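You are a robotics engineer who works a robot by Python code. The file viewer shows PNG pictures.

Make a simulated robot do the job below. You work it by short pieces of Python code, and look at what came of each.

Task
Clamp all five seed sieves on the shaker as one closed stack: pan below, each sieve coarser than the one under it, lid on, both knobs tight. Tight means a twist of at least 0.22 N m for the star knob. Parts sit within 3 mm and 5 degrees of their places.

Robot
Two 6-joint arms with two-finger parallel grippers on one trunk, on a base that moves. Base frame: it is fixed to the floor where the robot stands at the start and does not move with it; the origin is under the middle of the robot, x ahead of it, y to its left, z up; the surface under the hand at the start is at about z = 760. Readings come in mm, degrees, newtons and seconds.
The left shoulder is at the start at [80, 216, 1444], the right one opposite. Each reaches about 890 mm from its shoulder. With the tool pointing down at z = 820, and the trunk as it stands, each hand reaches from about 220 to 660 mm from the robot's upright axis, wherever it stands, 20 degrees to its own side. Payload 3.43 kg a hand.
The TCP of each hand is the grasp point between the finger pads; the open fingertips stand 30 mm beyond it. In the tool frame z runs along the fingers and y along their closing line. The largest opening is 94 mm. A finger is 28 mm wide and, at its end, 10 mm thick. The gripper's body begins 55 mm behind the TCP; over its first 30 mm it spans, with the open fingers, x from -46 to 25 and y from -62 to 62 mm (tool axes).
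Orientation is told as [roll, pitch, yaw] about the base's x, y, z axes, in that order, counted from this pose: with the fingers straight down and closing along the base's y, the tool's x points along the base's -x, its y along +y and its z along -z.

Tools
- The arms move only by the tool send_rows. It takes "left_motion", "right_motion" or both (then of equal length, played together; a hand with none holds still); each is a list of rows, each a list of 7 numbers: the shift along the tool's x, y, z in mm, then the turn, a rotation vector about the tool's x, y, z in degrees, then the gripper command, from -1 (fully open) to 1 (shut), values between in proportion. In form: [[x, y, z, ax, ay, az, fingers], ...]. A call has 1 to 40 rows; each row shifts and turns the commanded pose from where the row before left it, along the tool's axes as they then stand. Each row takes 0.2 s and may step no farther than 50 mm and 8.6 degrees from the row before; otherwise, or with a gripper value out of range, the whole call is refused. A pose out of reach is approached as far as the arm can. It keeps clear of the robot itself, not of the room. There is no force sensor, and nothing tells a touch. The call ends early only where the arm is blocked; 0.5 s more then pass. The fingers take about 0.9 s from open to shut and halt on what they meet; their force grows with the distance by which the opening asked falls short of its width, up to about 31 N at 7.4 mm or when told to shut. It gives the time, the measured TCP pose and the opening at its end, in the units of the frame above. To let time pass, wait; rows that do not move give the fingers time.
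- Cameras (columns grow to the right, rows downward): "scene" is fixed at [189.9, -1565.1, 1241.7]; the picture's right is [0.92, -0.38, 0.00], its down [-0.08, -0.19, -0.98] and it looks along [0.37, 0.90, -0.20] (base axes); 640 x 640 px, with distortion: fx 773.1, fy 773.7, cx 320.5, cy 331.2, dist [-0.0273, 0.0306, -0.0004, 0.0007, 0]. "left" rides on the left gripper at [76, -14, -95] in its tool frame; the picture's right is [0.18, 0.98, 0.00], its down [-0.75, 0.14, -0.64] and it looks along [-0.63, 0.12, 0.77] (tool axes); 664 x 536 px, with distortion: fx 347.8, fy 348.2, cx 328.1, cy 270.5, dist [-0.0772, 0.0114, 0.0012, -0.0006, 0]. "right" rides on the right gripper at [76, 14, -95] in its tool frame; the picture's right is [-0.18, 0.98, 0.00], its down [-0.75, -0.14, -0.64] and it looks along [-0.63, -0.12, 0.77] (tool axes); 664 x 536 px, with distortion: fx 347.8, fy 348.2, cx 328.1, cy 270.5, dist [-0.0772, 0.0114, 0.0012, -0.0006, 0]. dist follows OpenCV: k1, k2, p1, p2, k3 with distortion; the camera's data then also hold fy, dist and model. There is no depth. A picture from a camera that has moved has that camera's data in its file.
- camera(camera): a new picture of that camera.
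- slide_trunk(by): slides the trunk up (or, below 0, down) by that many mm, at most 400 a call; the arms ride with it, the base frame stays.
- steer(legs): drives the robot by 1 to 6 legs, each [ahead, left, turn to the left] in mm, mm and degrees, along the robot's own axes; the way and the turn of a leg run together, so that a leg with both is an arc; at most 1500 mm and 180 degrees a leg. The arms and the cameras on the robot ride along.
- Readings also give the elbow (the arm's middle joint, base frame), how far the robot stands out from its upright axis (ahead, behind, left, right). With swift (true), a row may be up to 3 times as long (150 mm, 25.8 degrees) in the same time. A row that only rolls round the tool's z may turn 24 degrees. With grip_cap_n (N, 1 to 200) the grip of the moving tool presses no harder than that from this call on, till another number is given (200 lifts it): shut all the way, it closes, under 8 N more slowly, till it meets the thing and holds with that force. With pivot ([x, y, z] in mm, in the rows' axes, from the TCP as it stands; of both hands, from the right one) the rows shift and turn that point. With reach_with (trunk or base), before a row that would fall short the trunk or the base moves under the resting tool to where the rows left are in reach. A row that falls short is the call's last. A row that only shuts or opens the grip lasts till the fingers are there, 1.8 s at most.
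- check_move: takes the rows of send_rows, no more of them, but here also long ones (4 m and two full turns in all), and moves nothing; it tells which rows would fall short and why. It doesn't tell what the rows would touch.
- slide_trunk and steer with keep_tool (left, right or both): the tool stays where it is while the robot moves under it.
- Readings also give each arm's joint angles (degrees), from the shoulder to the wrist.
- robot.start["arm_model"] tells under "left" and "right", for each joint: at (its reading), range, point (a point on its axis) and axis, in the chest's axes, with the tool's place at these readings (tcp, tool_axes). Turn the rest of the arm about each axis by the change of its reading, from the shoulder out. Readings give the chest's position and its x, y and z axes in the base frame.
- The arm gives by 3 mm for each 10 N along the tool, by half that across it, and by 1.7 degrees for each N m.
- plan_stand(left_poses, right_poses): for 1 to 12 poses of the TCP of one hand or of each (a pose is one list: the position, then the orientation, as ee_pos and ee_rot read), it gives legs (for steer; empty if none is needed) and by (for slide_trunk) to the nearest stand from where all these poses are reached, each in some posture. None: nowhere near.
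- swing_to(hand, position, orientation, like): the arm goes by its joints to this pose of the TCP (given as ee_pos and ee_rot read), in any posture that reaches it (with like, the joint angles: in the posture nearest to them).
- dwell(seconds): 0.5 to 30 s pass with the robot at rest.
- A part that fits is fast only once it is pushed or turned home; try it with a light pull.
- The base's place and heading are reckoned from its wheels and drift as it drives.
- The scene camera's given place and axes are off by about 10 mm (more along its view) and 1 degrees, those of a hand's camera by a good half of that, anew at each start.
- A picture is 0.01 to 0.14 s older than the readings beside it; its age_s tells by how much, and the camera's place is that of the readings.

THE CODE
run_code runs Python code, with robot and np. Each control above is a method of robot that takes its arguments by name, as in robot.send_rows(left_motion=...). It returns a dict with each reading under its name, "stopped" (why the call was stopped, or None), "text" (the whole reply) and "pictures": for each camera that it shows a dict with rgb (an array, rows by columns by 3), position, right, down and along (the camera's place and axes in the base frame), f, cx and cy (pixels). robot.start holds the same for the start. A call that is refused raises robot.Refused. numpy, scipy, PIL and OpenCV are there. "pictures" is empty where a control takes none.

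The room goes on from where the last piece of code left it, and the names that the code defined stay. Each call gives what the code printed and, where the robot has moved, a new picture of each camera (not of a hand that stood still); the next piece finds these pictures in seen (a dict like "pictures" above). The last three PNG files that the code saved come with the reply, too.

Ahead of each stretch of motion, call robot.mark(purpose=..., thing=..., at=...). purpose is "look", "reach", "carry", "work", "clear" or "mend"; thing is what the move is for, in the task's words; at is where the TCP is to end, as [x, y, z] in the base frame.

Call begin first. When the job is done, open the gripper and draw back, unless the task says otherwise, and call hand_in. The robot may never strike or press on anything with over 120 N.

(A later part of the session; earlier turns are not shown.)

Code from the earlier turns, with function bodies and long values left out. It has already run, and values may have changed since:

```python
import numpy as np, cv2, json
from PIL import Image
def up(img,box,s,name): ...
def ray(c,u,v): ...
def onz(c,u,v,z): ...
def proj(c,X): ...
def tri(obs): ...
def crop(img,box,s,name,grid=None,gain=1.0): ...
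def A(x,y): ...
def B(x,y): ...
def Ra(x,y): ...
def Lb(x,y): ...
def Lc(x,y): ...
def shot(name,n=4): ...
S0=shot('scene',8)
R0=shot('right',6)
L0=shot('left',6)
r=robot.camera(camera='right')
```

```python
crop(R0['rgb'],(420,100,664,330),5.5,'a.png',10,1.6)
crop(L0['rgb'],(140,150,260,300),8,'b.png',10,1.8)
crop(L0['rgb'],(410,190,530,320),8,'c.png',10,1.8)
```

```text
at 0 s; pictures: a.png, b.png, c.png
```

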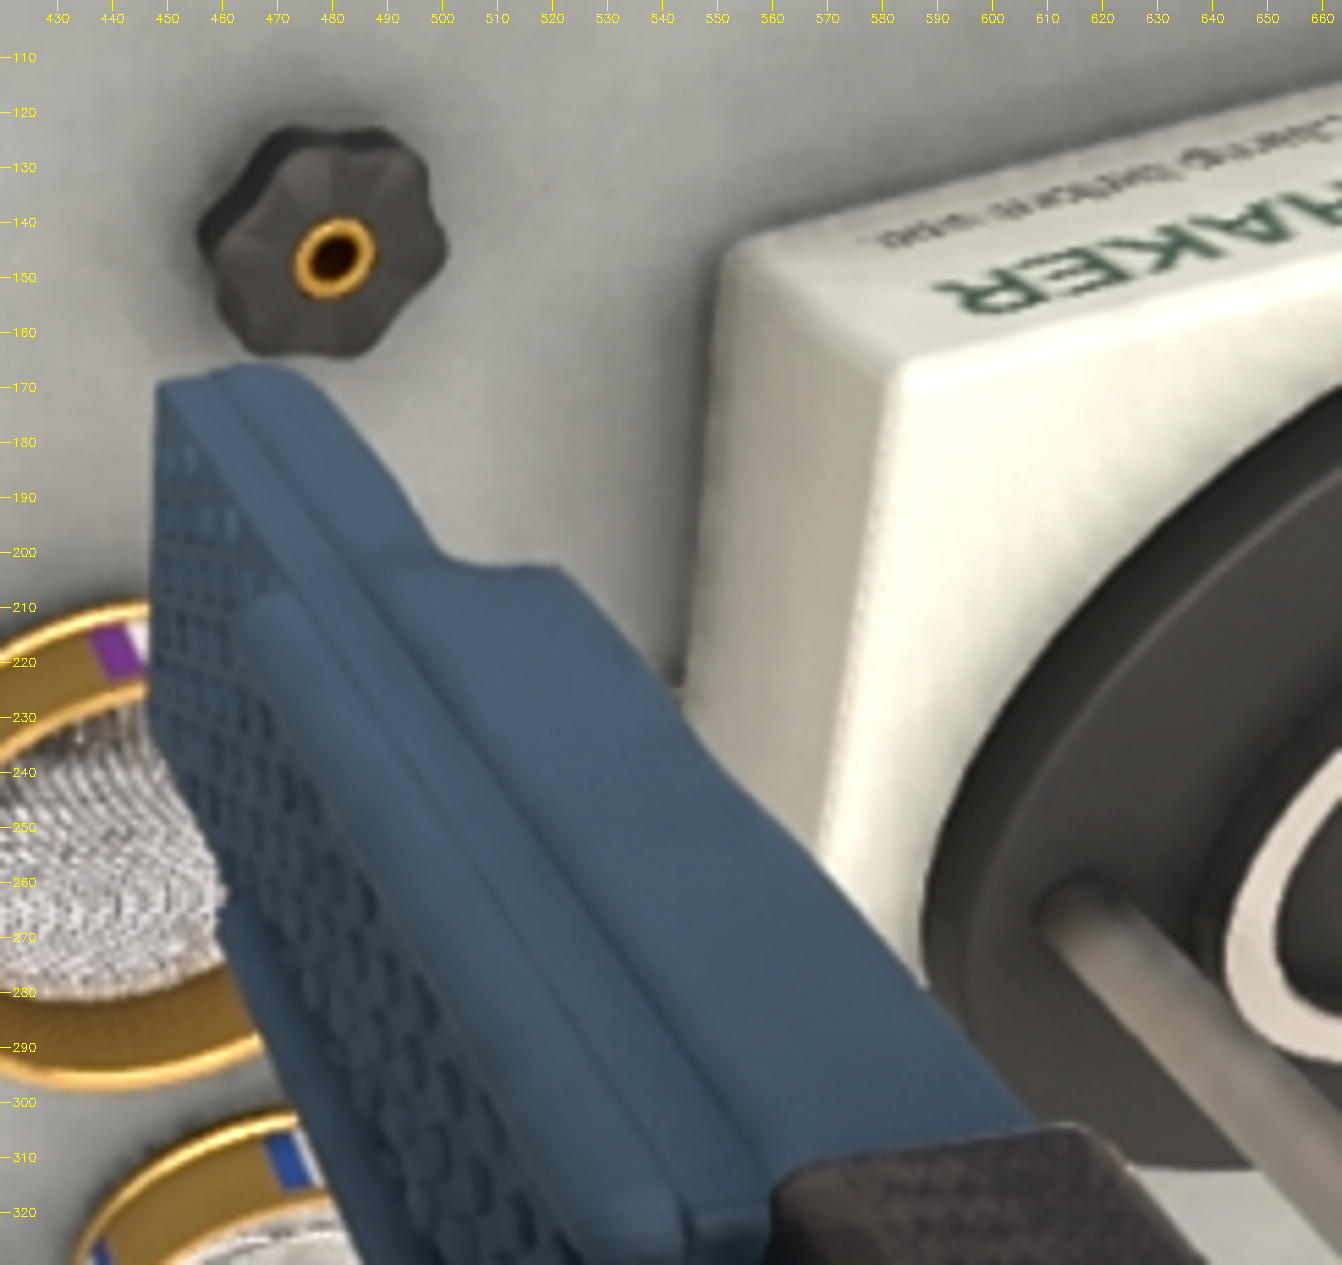

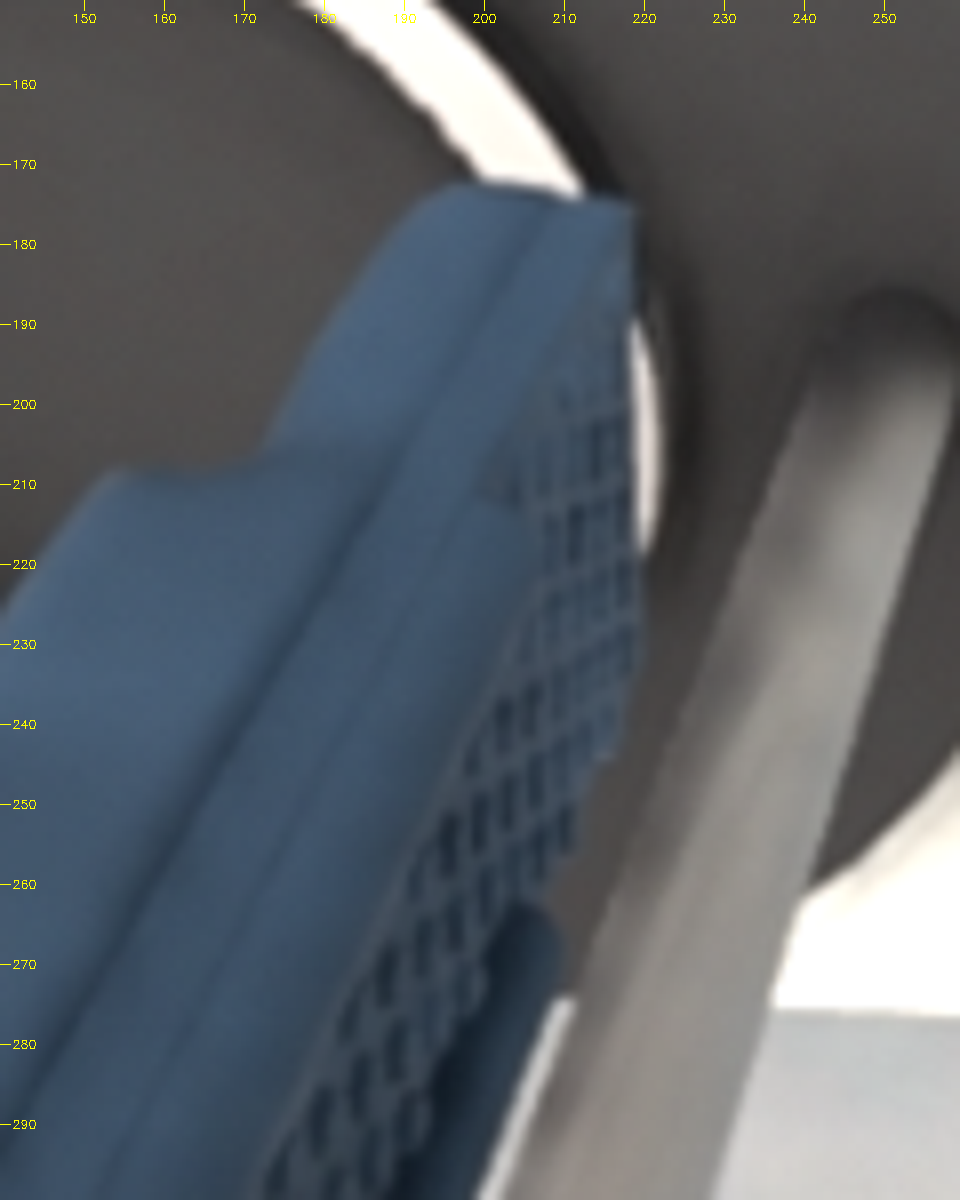

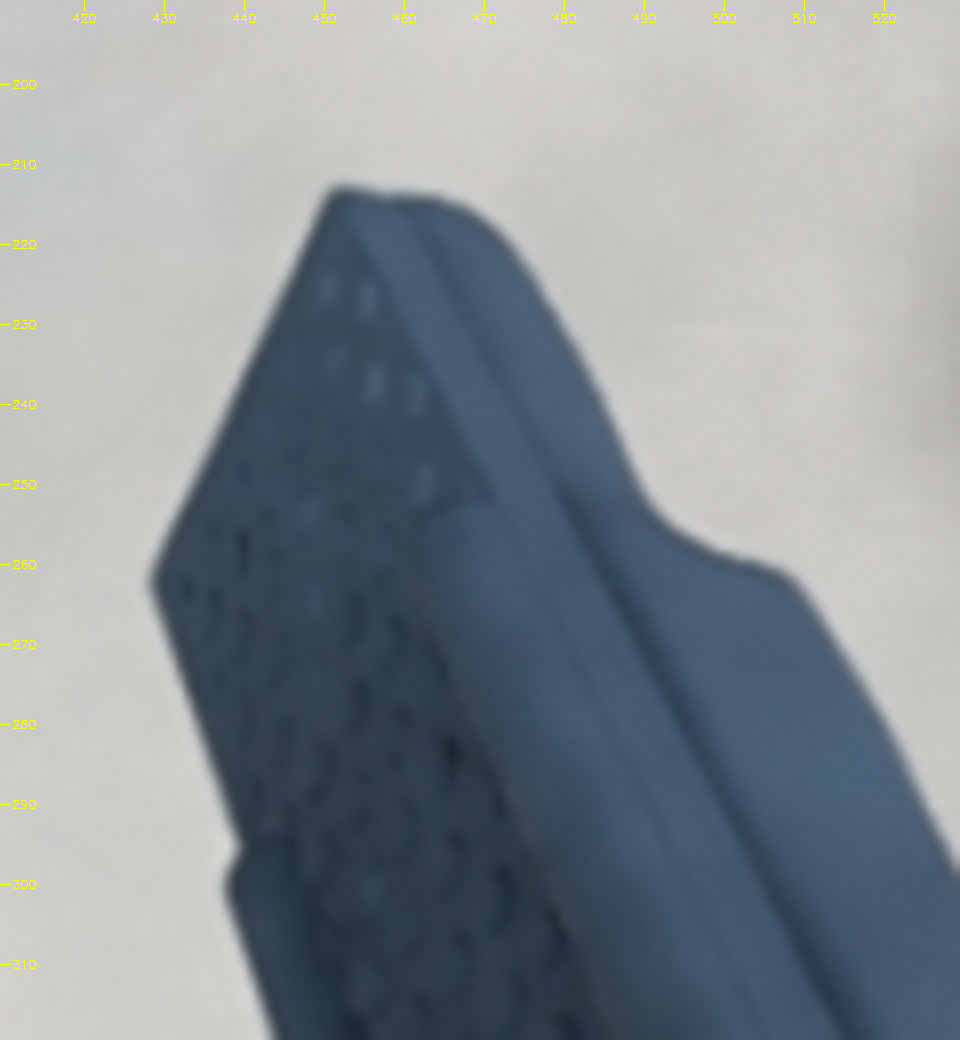

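```python
src=r'''
import numpy as np, cv2
from scipy.spatial.transform import Rotation as Rot
from scipy.optimize import least_squares
from scipy.ndimage import map_coordinates, gaussian_filter
R00=np.diag([-1.,1,-1])
def Rtool(rpy): return Rot.from_euler('xyz',rpy,degrees=True).as_matrix()@R00
def rpy_of(R): return Rot.from_matrix(R@R00.T).as_euler('xyz',degrees=True)
def Rz(a):
    a=np.radians(a);return np.array([[np.cos(a),-np.sin(a),0],[np.sin(a),np.cos(a),0],[0,0,1.]])
def camR(c):
    M=np.c_[c['right'],c['down'],c['along']];U,_,Vt=np.linalg.svd(M);return U@Vt
def mkcam(c,Rm,p):
    d=dict(c);d['position']=p;d['right'],d['down'],d['along']=Rm.T;return d
class BA:
    def __init__(s): s.p={};s.prior={};s.views={};s.obs={}
    def add(s,n,v,sig=None,force=False):
        if n in s.p and not force: return
        s.p[n]=np.atleast_1d(np.array(v,float)).copy()
        if sig is not None: s.prior[n]=(s.p[n].copy(),np.broadcast_to(np.array(sig,float),s.p[n].shape).copy())
        elif n in s.prior: del s.prior[n]
    def view(s,n,c,cid,stand=None,jit=None,tool=None):
        s.views[n]=dict(c=c,cid=cid,stand=stand,jit=jit,R=camR(c),tool=tool)
        if jit: s.add('j_'+n,np.zeros(6),[jit[0]]*3+[jit[1]]*3,force=True)
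    def cam(s,n,p=None):
        p=p or s.p;v=s.views[n];k=p['cam'+v['cid']]
        Rm=v['R']@Rot.from_rotvec(np.radians(k[3:])).as_matrix();pos=v['c']['position']+v['R']@k[:3]
        if v['jit']:
            j=p['j_'+n];Rm=Rot.from_rotvec(np.radians(j[3:])).as_matrix()@Rm;pos=pos+j[:3]
        if v['stand']:
            d=p[v['stand']];Q=Rz(d[3]);c0=np.array([600,-200,0.]);Rm=Q@Rm;pos=Q@(pos-c0)+c0+d[:3]
        return mkcam(v['c'],Rm,pos)
    def pt(s,key,view,f,uv,sig=1.0): s.obs[key]=('pt',view,f,np.array(uv,float),sig)
    def edge(s,key,view,f,uv,nrm,sig=0.5): s.obs[key]=('edge',view,f,(np.array(uv,float),np.array(nrm,float)),sig)
    def con(s,key,f): s.obs[key]=('con',None,f,None,1.)
    def res1(s,o,p,cams):
        t,v,f,d,sig=o
        if t=='con': return np.atleast_1d(f(p))
        if v not in cams: cams[v]=s.cam(v,p)
        c=cams[v]
        if t=='pt': return (proj(c,f(p))-d).ravel()/sig
        return ((proj(c,f(p,c))-d[0])*d[1]).sum(1)/sig
    def solve(s,free=None,nfev=25,show=False):
        class T(dict):
            def __getitem__(q,k): q.used.add(k);return dict.__getitem__(q,k)
        dep={}
        for k,o in s.obs.items():
            t=T(s.p);t.used=set();s.res1(o,t,{});dep[k]=t.used
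        names=[n for n in s.p if (free is None or n in free)]
        keys=[k for k in s.obs if dep[k]&set(names)]
        sl={};i=0
        for n in names: sl[n]=slice(i,i+len(s.p[n]));i+=len(s.p[n])
        N=i
        for it in range(nfev):
            cams={};r0={k:s.res1(s.obs[k],s.p,cams) for k in keys}
            rs={};i=0
            for k in keys: rs[k]=slice(i,i+len(r0[k]));i+=len(r0[k])
            J=np.zeros((i,N));r=np.concatenate([r0[k] for k in keys])
            for n in names:
                ks=[k for k in keys if n in dep[k]]
                for j in range(len(s.p[n])):
                    q=dict(s.p);q[n]=s.p[n].copy();q[n][j]+=1e-3;cm={}
                    for k in ks: J[rs[k],sl[n].start+j]=(s.res1(s.obs[k],q,cm)-r0[k])/1e-3
            w=1/(1+(r/2.0)**2) if it>1 else 1/np.sqrt(1+(r/2.0)**2)
            for k in keys:
                if s.obs[k][0]=='con': w[rs[k]]=1
            H=J.T@(J*w[:,None])+1e-6*np.eye(N);g=J.T@(w*r)
            for n in names:
                if n in s.prior:
                    m,sg=s.prior[n];ix=np.arange(sl[n].start,sl[n].stop);H[ix,ix]+=1/sg**2;g[ix]+=(s.p[n]-m)/sg**2
            dx=-np.linalg.solve(H,g)
            for n in names: s.p[n]=s.p[n]+dx[sl[n]]
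            if np.abs(dx).max()<3e-3: break
        C=np.sqrt(np.diag(np.linalg.inv(H)));s.sd=getattr(s,'sd',{});s.sd.update({n:C[sl[n]] for n in names})
        if show: s.report(keys)
    def report(s,keys=None,thr=0):
        cams={}
        for k in keys or s.obs:
            o=s.obs[k];r=s.res1(o,s.p,cams)*o[4]
            if np.sqrt(np.mean(r**2))<thr: continue
            print(k,np.round(r,1) if len(r)<=3 else 'n=%d mean %.2f med|.| %.2f'%(len(r),r.mean(),np.median(abs(r))))
    def show(s,names=None):
        for n in names or s.p: print(n,np.round(s.p[n],2).tolist(),'+-',np.round(s.sd.get(n,0),1).tolist())
'''
exec(src)
np.set_printoptions(precision=2,suppress=True)
ba=BA()
ba.add('camS',np.zeros(6),[8,8,18,.8,.8,.8]);ba.add('camR',np.zeros(6),[4,4,4,.5,.5,.5]);ba.add('camL',np.zeros(6),[4,4,4,.5,.5,.5])
ba.view('S0',S0,'S');ba.view('R0',R0,'R',jit=(.3,.03));ba.view('L0',L0,'L',jit=(.3,.03))
st=robot.start
TR0=(np.array(st['right_ee_pos']),Rtool(st['right_ee_rot']));TL0=(np.array(st['left_ee_pos']),Rtool(st['left_ee_rot']))
for c,T in ((R0,TR0),(L0,TL0)):
    print('cam in tool',T[1].T@(c['position']-T[0]),(T[1].T@camR(c)).T.round(4).tolist())
    for sx,sy in ((14,-47),(-14,-47),(14,47),(-14,47)):
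        print(sx,sy,proj(c,T[0]+T[1]@[sx,sy,30]))
print(proj(S0,[TR0[0]+TR0[1]@[sx,sy,z] for sx,sy,z in((14,-57,30),(-14,-57,30),(0,0,-205))]))
```

```text
cam in tool [ 75.17  16.4  -96.17] [[-0.1847, 0.9828, 0.001], [-0.754, -0.1411, -0.6415], [-0.6304, -0.1193, 0.7671]]
14 -47 [[205.72 208.27]]
-14 -47 [[229.66 260.25]]
14 47 [[436.   168.66]]
-14 47 [[435.78 228.89]]
cam in tool [ 75.96 -15.7  -92.97] [[0.1835, 0.983, 0.0009], [-0.7536, 0.1412, -0.642], [-0.6312, 0.1171, 0.7667]]
14 -47 [[216.99 173.54]]
-14 -47 [[217.74 234.07]]
14 47 [[451.  213.4]]
-14 47 [[426.75 265.51]]
[[177.55 380.77]
 [198.33 378.64]
 [172.24 198.79]]
at 0 s; pictures: none, as the robot has not moved
```

```python
def mk(x0,y0,s): return lambda x,y:(x0+x/s-.5,y0+y/s-.5)
Sa=mk(0,300,3.5);Sb=mk(80,150,5);Sc=mk(130,350,7);Sd=mk(295,400,9);Se=mk(385,415,8)
Rc=mk(80,120,4.5);Rd=mk(420,100,5.5);Ld=mk(140,150,8);Le=mk(410,190,8)
ba.add('fw',[13.5,30,47.05],[.7,.5,.2])
ba.add('zt',760,8)
def fing(vn,sx,sy):
    def f(p):
        T=ba.views[vn]['tool'];X=T[0]+T[1]@[sx*p['fw'][0],sy*p['fw'][2],p['fw'][1]]
        return X+p['j_'+vn][:3]
    return f
ba.views['R0']['tool']=TR0;ba.views['L0']['tool']=TL0
for k,(sx,sy,uv) in enumerate([(1,-1,Rc(552,413)),(-1,-1,Rc(662,650)),(1,1,Rd(157,381)),(-1,1,Rd(148,722))]):
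    ba.pt('fR%d'%k,'R0',fing('R0',sx,sy),uv,.7 if k<3 else 1.5)
for k,(sx,sy,uv) in enumerate([(1,-1,Ld(635,203)),(-1,-1,Ld(645,660)),(1,1,Le(333,184)),(-1,1,Le(150,582))]):
    ba.pt('fL%d'%k,'L0',fing('L0',sx,sy),uv,.7 if k!=1 else 2)
# right gripper in the scene
ba.pt('gS1','S0',lambda p:TR0[0]+TR0[1]@[13.5,-56,30],Sb(388,1108),1.)
ba.pt('gS2','S0',lambda p:TR0[0]+TR0[1]@[-13.5,-56,30],Sb(495,1102),1.)
ba.pt('gS3','S0',lambda p:TR0[0]+TR0[1]@[0,0,-205],Sb(375,197),1.5)
# shaker: cx,cy,yaw ; dims
ba.add('sh',[575,-180,10.5]);ba.add('box',[110,120,50]);ba.add('rod',[80,68,290,315]);
def shp(p,a,b,h): 
    s=p['sh'];return np.array([s[0],s[1],p['zt'][0]])+Rz(s[2])@[a,b,h]
bx=lambda sa,sb,top:(lambda p:shp(p,sa*p['box'][0],sb*p['box'][1],p['box'][2]*top))
ba.pt('bFRt_S','S0',bx(-1,-1,1),Sc(384,458),1);ba.pt('bFRb_S','S0',bx(-1,-1,0),Sc(386,666),1)
ba.pt('bFLt_S','S0',bx(-1,1,1),Sc(76,217),1);ba.pt('bFLb_S','S0',bx(-1,1,0),Sc(82,405),1)
ba.pt('bBRt_S','S0',bx(1,-1,1),Sc(1158,326),1);ba.pt('bBRb_S','S0',bx(1,-1,0),Sc(1158,530),1)
ba.pt('bFRt_R','R0',bx(-1,-1,1),Rd(898,368),1.5);ba.pt('bFRb_R','R0',bx(-1,-1,0),Rd(722,245),1.5)
ba.pt('bFLt_L','L0',bx(-1,1,1),Lb(1045,160),2);ba.pt('bFLb_L','L0',bx(-1,1,0),Lb(1060,112),2)
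ba.pt('bBRt_L','L0',bx(1,-1,1),Lb(286,947),1.5);ba.pt('bBLt_L','L0',bx(1,1,1),Lb(1047,974),1.5)
rd=lambda sb,i:(lambda p:shp(p,0,sb*p['rod'][0],p['rod'][i]))
ba.pt('rRb_S','S0',rd(-1,1),Sc(728,286),1);ba.pt('rRb_R','R0',rd(-1,1),Rd(1085,915),1.5);ba.pt('rRb_L','L0',rd(-1,1),Lb(212,668),1.5);ba.pt('rLb_L','L0',rd(1,1),Lb(878,682),1.5)
ba.pt('rRs_S','S0',rd(-1,2),Sb(764,662),.7);ba.pt('rLs_S','S0',rd(1,2),Sb(591,604),.7)
ba.pt('rRt_S','S0',rd(-1,3),Sb(763,578),.7);ba.pt('rLt_S','S0',rd(1,3),Sb(589,526),.7)
# knobs, lid, bar
ba.add('k1',[445,-400]);ba.add('k2',[930,-620]);ba.add('kh',25,5);ba.add('lid',[466,-579]);ba.add('lidh',30,10)
P3=lambda n,h:(lambda p:np.r_[p[n][:2],p['zt'][0]+p[h][0]])
ba.pt('k1S','S0',P3('k1','kh'),Sc(391,710),.5);ba.pt('k1R','R0',P3('k1','kh'),Rd(335,258),.5);ba.pt('k2S','S0',P3('k2','kh'),Se(1146,384),.5)
ba.pt('k1Sb','S0',lambda p:np.r_[p['k1'],p['zt']],Sc(394,795),1);ba.pt('k2Sb','S0',lambda p:np.r_[p['k2'],p['zt']],Se(1138,486),1)
ba.pt('lidS','S0',P3('lid','lidh'),Sa(806,672),.5);ba.pt('lidR','R0',P3('lid','lidh'),Ra(228,307),.7)
ba.add('bar',[785,-650,10]);ba.add('bard',[100,18,14])
def barp(p,a,b,h):
    s=p['bar'];return np.array([s[0],s[1],p['zt'][0]])+Rz(s[2])@[a,b,h]
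bc=lambda sa,sb,t:(lambda p:barp(p,sa*p['bard'][0],sb*p['bard'][1],t*p['bard'][2]))
for k,(a,uv) in enumerate([((-1,1,1),Se(90,680)),((-1,-1,1),Se(204,741)),((-1,-1,0),Se(203,808)),((-1,1,0),Se(87,745)),((1,1,1),Se(893,452)),((1,-1,1),Se(1014,511)),((1,-1,0),Se(1008,574))]): ba.pt('barS%d'%k,'S0',bc(*a),uv,.6)
bh=lambda sa:(lambda p:barp(p,sa*p['rod'][0],0,p['bard'][2]))
ba.pt('bh1S','S0',bh(-1),Se(223,684),.4);ba.pt('bh2S','S0',bh(1),Se(886,497),.4);ba.pt('bh1R','R0',bh(-1),Ra(187,728),.5)
ba.pt('barR1','R0',bc(-1,-1,0),Ra(149,695),1);ba.pt('barR2','R0',bc(-1,1,0),Ra(203,684),1)
ba.add('tc',[390,-780]);ba.add('tc2',[250,300]);ba.add('tc3',[850,400])
ba.pt('tcS','S0',lambda p:np.r_[p['tc'],p['zt']],Sa(746,990),1);ba.pt('tcR','R0',lambda p:np.r_[p['tc'],p['zt']],Rc(76,147),1)
ba.pt('tc2S','S0',lambda p:np.r_[p['tc2'],p['zt']],Sa(114,238),1);ba.pt('tc3S','S0',lambda p:np.r_[p['tc3'],p['zt']],Sa(996,138),1)
# sieves: rim centre
ba.add('sv',[53,2,34],[5,.7,6])
for n,xy in dict(pan=(751,-475),s025=(582,-355),s05=(733,-322),s4=(901,-488),s2=(383,100),s1=(553,275)).items(): ba.add(n,xy)
rc=lambda n:(lambda p:np.r_[p[n][:2],p['zt'][0]+p['sv'][2]])
for n,uv in dict(pan=Sd(788,438),s025=Sc(935,636),s05=Sd(372,197),s4=Se(633,197),s2=Sa(379,284)).items(): ba.pt('c_'+n,'S0',rc(n),uv,1)
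ba.pt('c_s1','L0',rc('s1'),Lc(1100,895),3)
ba.solve(show=True);ba.show()
```

```text
fR0 [-0.1 -0.1]
fR1 [ 0.3 -0.3]
fR2 [-0.2  0.3]
fR3 [-0.2 -0.3]
fL0 [-0.  -0.1]
fL1 [-0.3  0.5]
fL2 [ 0.1 -0. ]
fL3 [-0.   0.1]
gS1 [0.9 0.1]
gS2 [-0.2 -0.6]
gS3 [-0.4 -0.7]
bFRt_S [-0.2  0.1]
bFRb_S [0.4 1. ]
bFLt_S [ 0.1 -0.1]
bFLb_S [ 0.3 -0.1]
bBRt_S [0.8 1. ]
bBRb_S [0.6 0.3]
bFRt_R [0.1 0.9]
bFRb_R [ 0.3 -0.3]
bFLt_L [-0.8 -1.7]
bFLb_L [-0.5  4. ]
bBRt_L [-0.3  0.2]
bBLt_L [-0.6  0.3]
rRb_S [-0.2 -1.1]
rRb_R [ 0.2 -0.3]
rRb_L [ 0.7 -0.9]
rLb_L [0.7 0.2]
rRs_S [-0.1  0.2]
rLs_S [-0.4 -0.2]
rRt_S [-0.1  0. ]
rLt_S [-0.3 -0. ]
k1S [ 0.1 -0.1]
k1R [ 0.  -0.1]
k2S [ 0. -0.]
k1Sb [0.  0.3]
k2Sb [-0.  0.]
lidS [-0.1  0.1]
lidR [0.  0.2]
barS0 [ 0.1 -0.7]
barS1 [-0.   0.1]
barS2 [-0.3  0.5]
barS3 [ 0.1 -0.3]
barS4 [-0.1 -0. ]
barS5 [-0.2 -0.3]
barS6 [-0.  -0.1]
bh1S [0.  0.3]
bh2S [0.1 0.2]
bh1R [0.1 0.2]
barR1 [-0.1  0.1]
barR2 [ 0.  -0.6]
tcS [ 0.2 -1.1]
tcR [-0.4 -0.1]
tc2S [ 0. -0.]
tc3S [-0.  0.]
c_pan [-0. -0.]
c_s025 [ 0. -0.]
c_s05 [-0. -0.]
c_s4 [-0. -0.]
c_s2 [ 0. -0.]
c_s1 [0. 0.]
camS [5.95, -4.48, 1.43, -0.83, 1.05, -0.64] +- [3.3, 2.9, 6.4, 0.1, 0.2, 0.1]
camR [-1.8, -2.52, 8.26, -0.22, 0.1, 0.06] +- [0.8, 0.6, 0.7, 0.2, 0.3, 0.2]
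camL [-0.54, 0.03, -1.54, -0.32, -0.08, 0.4] +- [1.0, 0.9, 0.8, 0.3, 0.3, 0.2]
j_R0 [0.01, 0.01, 0.06, 0.0, -0.0, 0.0] +- [0.3, 0.3, 0.3, 0.0, 0.0, 0.0]
j_L0 [0.01, -0.01, -0.02, 0.0, -0.0, -0.0] +- [0.3, 0.3, 0.3, 0.0, 0.0, 0.0]
fw [13.48, 29.78, 47.14] +- [0.2, 0.5, 0.2]
zt [756.82] +- [1.6]
sh [580.33, -182.43, 7.34] +- [1.4, 1.3, 0.2]
box [109.43, 119.65, 55.72] +- [0.8, 0.8, 1.2]
rod [82.13, 76.22, 273.49, 303.59] +- [0.6, 1.5, 1.8, 1.9]
k1 [469.25, -394.08] +- [1.0, 1.4]
k2 [962.54, -639.19] +- [3.9, 3.6]
kh [21.78] +- [1.0]
lid [486.28, -585.39] +- [1.0, 1.4]
lidh [28.3] +- [1.0]
bar [811.25, -664.21, 9.13] +- [2.3, 2.4, 0.4]
bard [99.56, 16.06, 13.31] +- [0.8, 0.4, 0.6]
tc [412.38, -760.31] +- [1.2, 2.5]
tc2 [272.24, 308.54] +- [3.3, 11.9]
tc3 [934.95, 384.61] +- [6.9, 14.8]
sv [53.0, 2.0, 34.0] +- [5.0, 0.7, 6.0]
pan [759.56, -526.78] +- [8.2, 14.4]
s025 [592.21, -424.43] +- [5.8, 15.8]
s05 [743.65, -381.28] +- [8.0, 16.5]
s4 [906.83, -539.68] +- [10.3, 14.3]
s2 [406.1, 17.97] +- [3.9, 22.7]
s1 [555.03, 276.69] +- [4.7, 9.0]
at 0 s; pictures: none, as the robot has not moved
```

```python
src2=r'''
def tube(C,R,a,th,c,side=1,M=None):
    e=np.c_[np.cos(th),np.sin(th),0*th];t=np.c_[-np.sin(th),np.cos(th),0*th]
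    if M is not None: e=e@M.T;t=t@M.T
    X=C+R*e
    if a==0: return X
    v=X-c['position'];n=np.cross(t,v);n/=np.linalg.norm(n,axis=1)[:,None]
    n*=np.sign((n*e).sum(1))[:,None]
    return X+side*a*n
def feat(c,kind):
    key='_f'+kind
    if key not in c:
        im=c['rgb'].astype(float)
        if kind=='L': F=im.mean(2)
        elif kind=='G': F=im[...,0]-im[...,2]
        elif kind=='B': F=im[...,2]-im[...,0]
        elif kind=='R': F=im[...,0]
        c[key]=gaussian_filter(F,0.5)
    return c[key]
def findedge(c,uv,nrm,kind,sign,w,thr):
    F=feat(c,kind);s=np.arange(-w,w+.01,.1);H,W=F.shape
    pts=uv[:,None,:]+s[None,:,None]*nrm[:,None,:]
    g=lambda q:map_coordinates(F,[q[...,1],q[...,0]],order=3,mode='nearest')
    G=g(pts+.5*nrm[:,None,:])-g(pts-.5*nrm[:,None,:])
    G=G*sign if sign else np.abs(G)
    i=G.argmax(1);m=G.max(1)
    ok=(m>thr)&(i>0)&(i<len(s)-1)&(uv[:,0]>2)&(uv[:,0]<W-3)&(uv[:,1]>2)&(uv[:,1]<H-3)
    return uv+s[i][:,None]*nrm,ok
def circ_obs(ba,key,vn,geo,side,kind,sign,arc=(0,360),w=2.5,thr=4,sig=.7,step=8,mask=None,absolute=False):
    # geo(p)->(C,R,a[,M]); arc counted from the far point as seen from the camera; sign: change of feature going outward
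    c=ba.cam(vn);g=geo(ba.p);M=g[3] if len(g)>3 else None
    d=g[0]-c['position']
    if M is not None: d=M.T@d
    t0=0 if absolute else np.arctan2(d[1],d[0])
    th=t0+np.radians(np.arange(arc[0],arc[1],step))
    def F(p,c,th=th):
        g=geo(p);return tube(g[0],g[1],g[2],th,c,side,g[3] if len(g)>3 else None)
    uv=proj(c,F(ba.p,c));t=proj(c,tube(g[0],g[1],0,th+1e-3,c,1,M))-proj(c,tube(g[0],g[1],0,th,c,1,M))
    n=np.c_[t[:,1],-t[:,0]];n/=np.linalg.norm(n,axis=1)[:,None]
    n*=np.sign(((proj(c,tube(g[0],g[1]+1,0,th,c,1,M))-proj(c,tube(g[0],g[1],0,th,c,1,M)))*n).sum(1))[:,None]
    q,ok=findedge(ba.views[vn]['c'],uv,n,kind,sign,w,thr)
    if mask is not None: ok&=mask(q)
    ba.obs.pop(key,None)
    if ok.sum()>=2:
        th2=th[ok];ba.edge(key,vn,lambda p,c:F(p,c,th2),q[ok],n[ok],sig)
    return ok.sum()
def overlay(ba,vn,box,s,name,curves=(),gain=1.4,edges=True):
    c=ba.cam(vn);x0,y0,x1,y1=box
    im=Image.fromarray(np.clip(c['rgb'].astype(float)*gain,0,255).astype(np.uint8)).crop(box)
    im=np.array(im.resize((int(im.width*s),int(im.height*s)),Image.BICUBIC))
    T=lambda q:np.round((np.atleast_2d(q)-[x0,y0]+.5)*s*16).astype(np.int32)
    for X in curves:
        if callable(X): X=X(c)
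        for q in T(proj(c,X)): cv2.circle(im,tuple(int(a) for a in q),16,(0,255,255),-1,cv2.LINE_AA,4)
    if edges:
      for k,o in ba.obs.items():
        if o[1]==vn and o[0]=='edge':
            for q in T(o[3][0]): cv2.circle(im,tuple(int(a) for a in q),28,(255,0,0),-1,cv2.LINE_AA,4)
            for q in T(proj(c,o[2](ba.p,c))): cv2.circle(im,tuple(int(a) for a in q),16,(0,255,0),-1,cv2.LINE_AA,4)
    Image.fromarray(im).save(name)
TH=np.radians(np.arange(0,360,4.))
'''
exec(src2)
# rough: rim centre line points picked by hand to pin height
def nearest_obs(ba,key,vn,geo,uvs,sig=.7):
    c=ba.cam(vn);g=geo(ba.p);th=np.radians(np.arange(0,360,.5));q=proj(c,tube(g[0],g[1],0,th,c));uvs=np.array(uvs)
    i=[np.argmin(((q-u)**2).sum(1)) for u in uvs];th=th[i]
    t=proj(c,tube(g[0],g[1],0,th+1e-3,c))-q[i];n=np.c_[t[:,1],-t[:,0]];n/=np.linalg.norm(n,axis=1)[:,None]
    ba.edge(key,vn,lambda p,c:tube(geo(p)[0],geo(p)[1],0,th,c),uvs,n,sig)
rim=lambda n:(lambda p:(np.r_[p[n][:2],p['zt'][0]+p['sv'][2]],p['sv'][0],p['sv'][1]))
picks={('s025','R0'):[Ra(568,495),Ra(600,425),Ra(680,380),Ra(590,550),Ra(660,578),Ra(740,562)],
('s025','S0'):[Sc(717,636),Sc(1153,636),Sc(935,562),Sc(935,710)],
('pan','S0'):[Sd(500,428),Sd(1076,452),Sd(785,338),Sd(790,540)],
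('pan','R0'):[Ra(480,700),Ra(390,760),Ra(580,742),Ra(430,715),Ra(540,708)],
('s05','S0'):[Sd(112,195),Sd(632,203),Sd(372,112),Sd(372,281)],
('s05','R0'):[Ra(672,715),Ra(710,668),Ra(775,645)],
('s05','L0'):[Lb(70,848),Lb(180,905),Lb(243,1000),Lb(170,1057),Lb(40,1012)],
('s4','S0'):[Se(383,182),Se(882,213),Se(630,112),Se(640,283)],
('s2','S0'):[Sa(290,292),Sa(468,280),Sa(379,263),Sa(379,306)],
('s2','L0'):[Lc(148,30),Lc(230,205),Lc(400,278),Lc(600,200),Lc(715,30)],
('s1','L0'):[Lc(905,975),Lc(1000,825),Lc(1190,745),Lc(1290,830),Lc(1180,1000),Lc(1010,1057)]}
for it in range(4):
    for (n,vn),u in picks.items(): nearest_obs(ba,'m_%s_%s'%(n,vn),vn,rim(n),u)
    ba.solve()
for k in list(ba.obs):
    if k.startswith('c_'): del ba.obs[k]
ba.solve();ba.report([k for k in ba.obs if k.startswith('m_')]);ba.show(['zt','sv','pan','s025','s05','s1','s2','s4','sh','camS','camR','camL'])
cur=lambda:[tube(*rim(n)(ba.p)[:2],0,TH,None) for n in ('pan','s025','s05','s1','s2','s4')]
overlay(ba,'S0',(220,400,510,490),4.5,'a.png',cur());overlay(ba,'R0',(320,190,520,380),5,'b.png',cur());overlay(ba,'L0',(0,0,664,360),2,'c.png',cur())
```

```text
m_s025_R0 n=6 mean 0.06 med|.| 0.27
m_s025_S0 n=4 mean -0.12 med|.| 0.33
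m_pan_S0 n=4 mean 0.09 med|.| 0.36
m_pan_R0 n=5 mean -0.37 med|.| 0.56
m_s05_S0 n=4 mean 0.05 med|.| 0.09
m_s05_R0 [-0.   0.2 -0.8]
m_s05_L0 n=5 mean -0.66 med|.| 0.44
m_s4_S0 n=4 mean 0.23 med|.| 0.25
m_s2_S0 n=4 mean -0.19 med|.| 0.31
m_s2_L0 n=5 mean 0.66 med|.| 0.99
m_s1_L0 n=6 mean -0.22 med|.| 0.41
zt [757.03] +- [1.4]
sv [51.09, 2.0, 33.9] +- [0.3, 0.7, 0.7]
pan [761.25, -525.02] +- [2.0, 1.6]
s025 [592.45, -423.88] +- [1.2, 1.1]
s05 [745.72, -379.41] +- [1.8, 1.5]
s1 [562.81, 279.18] +- [1.6, 2.9]
s2 [407.79, 23.01] +- [0.9, 1.0]
s4 [907.98, -538.85] +- [3.1, 2.9]
sh [581.2, -183.02, 7.22] +- [1.1, 1.0, 0.2]
camS [4.63, -2.92, -0.12, -0.74, 1.14, -0.61] +- [2.6, 2.5, 5.8, 0.1, 0.1, 0.1]
camR [-1.5, -2.58, 8.26, -0.25, -0.02, 0.11] +- [0.7, 0.6, 0.7, 0.2, 0.2, 0.1]
camL [0.02, -1.1, -1.68, -0.76, -0.28, 0.33] +- [0.6, 0.8, 0.8, 0.3, 0.2, 0.1]
at 0 s; pictures: a.png, b.png, c.png
```

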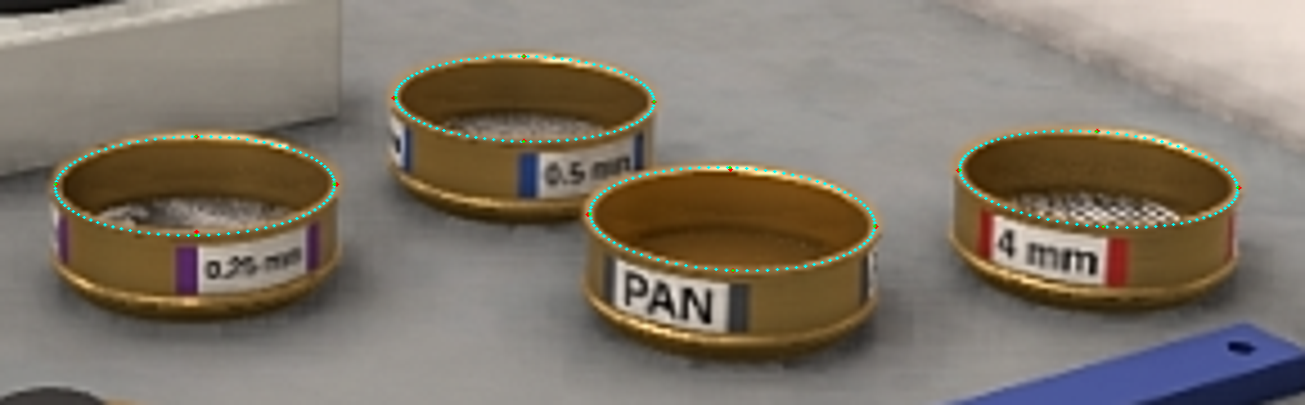

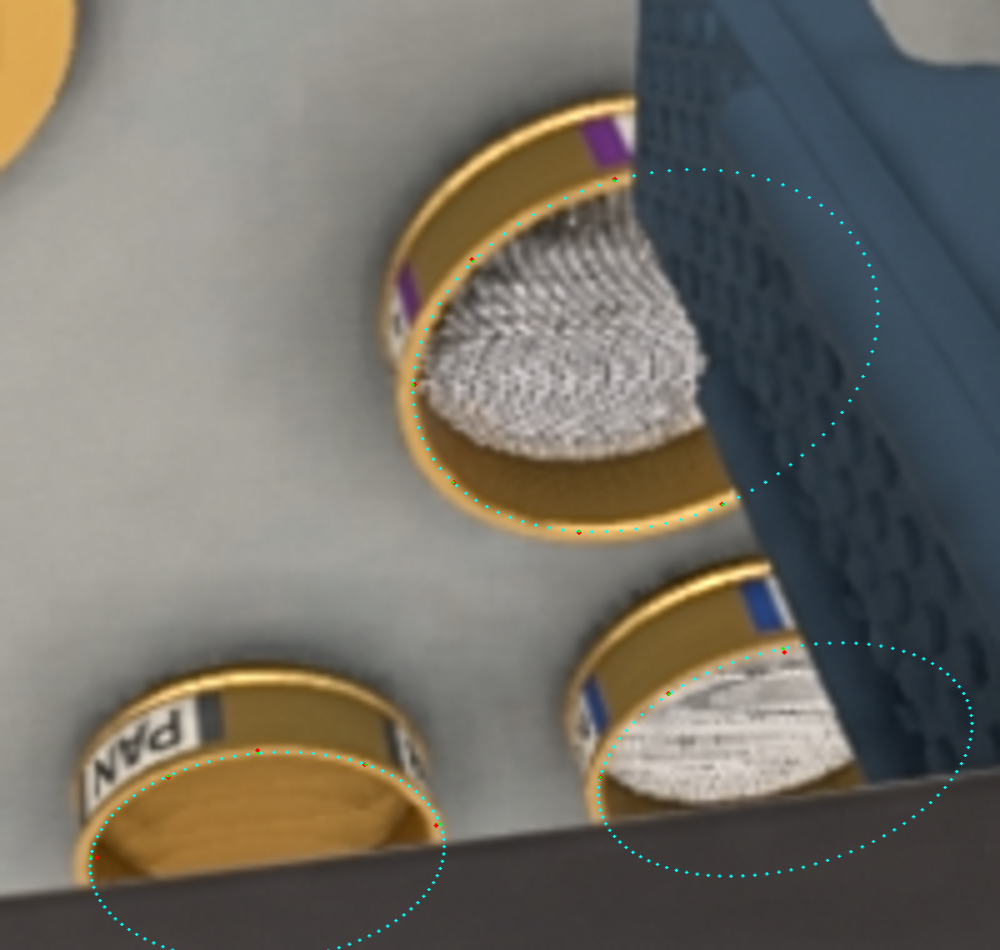

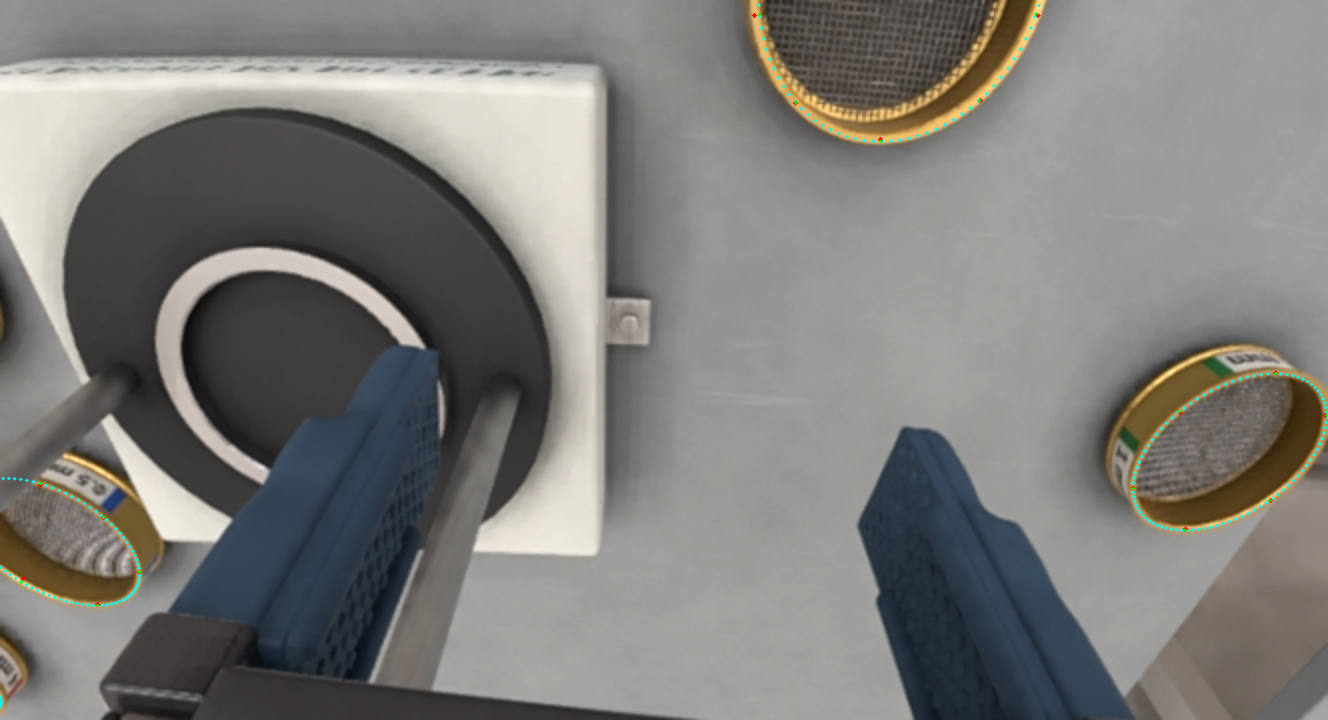

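```python
for k in list(ba.obs):
    if k.startswith('m_'): del ba.obs[k]
ba.add('bead',[51.5,1.8,7.5],[2,.5,3]);ba.add('mesh',[50,9],[.7,4])
ba.add('ring',[49,58,83],[4,4,6]);ba.add('plat',[101,76,63],[5,5,5]);ba.add('lidd',[53,10,20],[3,4,3])
bead=lambda n:(lambda p:(np.r_[p[n][:2],p['zt'][0]+p['bead'][2]],p['bead'][0],p['bead'][1]))
mesh=lambda n:(lambda p:(np.r_[p[n][:2],p['zt'][0]+p['mesh'][1]],p['mesh'][0],0))
ringi=lambda p:(shp(p,0,0,p['ring'][2]),p['ring'][0],0)
ringo=lambda p:(shp(p,0,0,p['ring'][2]),p['ring'][1],0)
platt=lambda p:(shp(p,0,0,p['plat'][1]),p['plat'][0],0)
platb=lambda p:(shp(p,0,0,p['plat'][2]),p['plat'][0],0)
lidt=lambda p:(np.r_[p['lid'],p['zt'][0]+p['lidd'][1]],p['lidd'][0],0)
lidk=lambda p:(np.r_[p['lid'],p['zt'][0]+p['lidh'][0]],p['lidd'][2],0)
def polymask(polys):
    def m(q): 
        ok=np.ones(len(q),bool)
        for P_ in polys:
            P_=np.array(P_,np.float32)
            ok&=np.array([cv2.pointPolygonTest(P_,(float(a),float(b)),True)<-3 for a,b in q])
        return ok
    return m
mR_open=polymask([[(201,212),(227,264),(216,303),(193,382),(560,340),(490,345),(459,270),(447,232),(448,169),(470,165),(521,203),(664,340),(664,536),(0,536),(60,380),(140,262),(185,214)],[(193,382),(560,336),(664,536),(0,536)]])
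mL_open=polymask([[(218,175),(220,232),(210,272),(186,342),(465,372),(438,300),(428,262),(451,212),(470,215),(510,262),(600,400),(664,536),(0,536),(50,340),(153,208),(195,172)]])
mS0=polymask([[(128,240),(194,240),(180,372),(155,372),(140,355)],[(194,250),(202,250),(203,369),(196,369)],[(228,260),(237,260),(238,392),(229,392)]])
MK={'R0':mR_open,'L0':mL_open,'S0':mS0}
def sieve_obs(n,vn,w=2,mask=None,sig=.6):
    m=mask or MK.get(vn)
    circ_obs(ba,f'{n}_{vn}_ro',vn,rim(n),1,'G',-1,(-85,85),w,10,sig,mask=m)
    circ_obs(ba,f'{n}_{vn}_ri',vn,rim(n),-1,'L',1,(-80,80),w,8,sig,mask=m)
    circ_obs(ba,f'{n}_{vn}_bo',vn,bead(n),1,'G',-1,(110,250),w,8,sig*1.5,mask=m)
    if n!='pan' and vn[0]!='S':
        circ_obs(ba,f'{n}_{vn}_me',vn,mesh(n),1,'G',1,(-45,45),w*1.5,8,sig*2,mask=m) if n not in('s2','s4') else 0
        circ_obs(ba,f'{n}_{vn}_rn',vn,rim(n),-1,'G',1,(120,240),w,10,sig,mask=m)
for it in range(3):
    w=3 if it==0 else 1.8
    for (n,vn) in picks: sieve_obs(n,vn,w)
    for vn in('S0','R0','L0'):
        circ_obs(ba,'ringi'+vn,vn,ringi,1,'L',1,(0,360),w*1.5 if vn!='S0' else w*.7,25,.6,mask=MK[vn])
        circ_obs(ba,'ringo'+vn,vn,ringo,1,'L',-1,(0,360),w*1.5 if vn!='S0' else w*.7,25,.6,mask=MK[vn])
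        circ_obs(ba,'platt'+vn,vn,platt,1,'L',1,(-85,85),w*1.5,25,.6,mask=MK[vn])
        circ_obs(ba,'platb'+vn,vn,platb,1,'L',1,(100,260),w*1.5,25,.6,mask=MK[vn])
    for vn in('S0','R0'):
        circ_obs(ba,'lidt'+vn,vn,lidt,1,'G',-1,(-90,90),w*1.5,10,.6,mask=MK[vn])
        circ_obs(ba,'lidk'+vn,vn,lidk,1,'L',1,(-80,80),w*1.5,10,.6,mask=MK[vn])
    ba.solve()
ba.report(thr=.8);ba.show()
overlay(ba,'S0',(70,340,510,540),3,'a.png');overlay(ba,'R0',(220,100,664,380),3,'b.png');overlay(ba,'L0',(0,0,664,360),2,'c.png')
```

```text
bFRb_S [0.1 1.5]
bBRt_S [0.7 0.9]
bBRb_S [0.5 1.3]
bFRt_R [0.5 1.5]
bFLt_L [-0.8 -2.8]
bFLb_L [-0.3  1.8]
rRb_S [-0.2 -1.1]
rRb_L [-0.2 -1.2]
lidR [-0.5  1.2]
tcS [-0.5 -2.6]
s2_S0_bo n=13 mean -0.65 med|.| 0.61
plattS0 n=15 mean 0.41 med|.| 0.18
camS [7.35, 1.45, 3.68, -0.49, 0.98, -0.66] +- [1.9, 1.6, 4.2, 0.1, 0.1, 0.0]
camR [-2.83, -2.82, 7.93, -0.37, 0.46, 0.29] +- [0.4, 0.5, 0.7, 0.1, 0.2, 0.1]
camL [-0.29, -1.65, -1.9, -0.98, -0.18, 0.36] +- [0.3, 0.5, 0.7, 0.1, 0.1, 0.1]
j_R0 [-0.02, 0.01, 0.07, 0.0, -0.0, 0.0] +- [0.3, 0.3, 0.3, 0.0, 0.0, 0.0]
j_L0 [-0.03, 0.0, -0.03, 0.0, -0.0, -0.0] +- [0.3, 0.3, 0.3, 0.0, 0.0, 0.0]
fw [13.54, 29.78, 47.17] +- [0.1, 0.5, 0.2]
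zt [757.93] +- [1.1]
sh [580.62, -182.02, 7.29] +- [0.7, 0.5, 0.2]
box [109.22, 119.24, 57.49] +- [0.6, 0.6, 1.0]
rod [82.13, 77.72, 274.71, 304.75] +- [0.5, 1.1, 1.3, 1.4]
k1 [469.92, -392.67] +- [0.8, 0.7]
k2 [963.3, -636.49] +- [2.8, 2.7]
kh [21.88] +- [0.9]
lid [487.43, -584.76] +- [0.7, 0.8]
lidh [28.1] +- [0.6]
bar [811.87, -662.16, 9.39] +- [1.6, 1.6, 0.3]
bard [99.72, 16.03, 13.12] +- [0.7, 0.4, 0.6]
tc [413.3, -757.61] +- [1.0, 1.8]
tc2 [273.27, 323.04] +- [2.5, 9.9]
tc3 [943.1, 408.8] +- [5.5, 12.6]
sv [51.33, 1.77, 34.8] +- [0.2, 0.0, 0.5]
pan [760.08, -524.49] +- [1.4, 1.0]
s025 [593.04, -423.03] +- [0.9, 0.6]
s05 [744.86, -377.93] +- [1.3, 0.8]
s4 [907.73, -535.56] +- [2.0, 1.3]
s2 [406.92, 22.29] +- [0.6, 0.5]
s1 [562.55, 278.95] +- [1.0, 1.4]
bead [51.38, 1.92, 8.23] +- [0.5, 0.5, 0.6]
mesh [49.92, 6.62] +- [0.7, 1.6]
ring [49.09, 58.29, 83.21] +- [0.2, 0.2, 0.5]
plat [100.0, 73.46, 59.5] +- [0.3, 0.6, 0.6]
lidd [53.18, 10.48, 19.87] +- [0.3, 0.6, 0.3]
at 0 s; pictures: a.png, b.png, c.png
```

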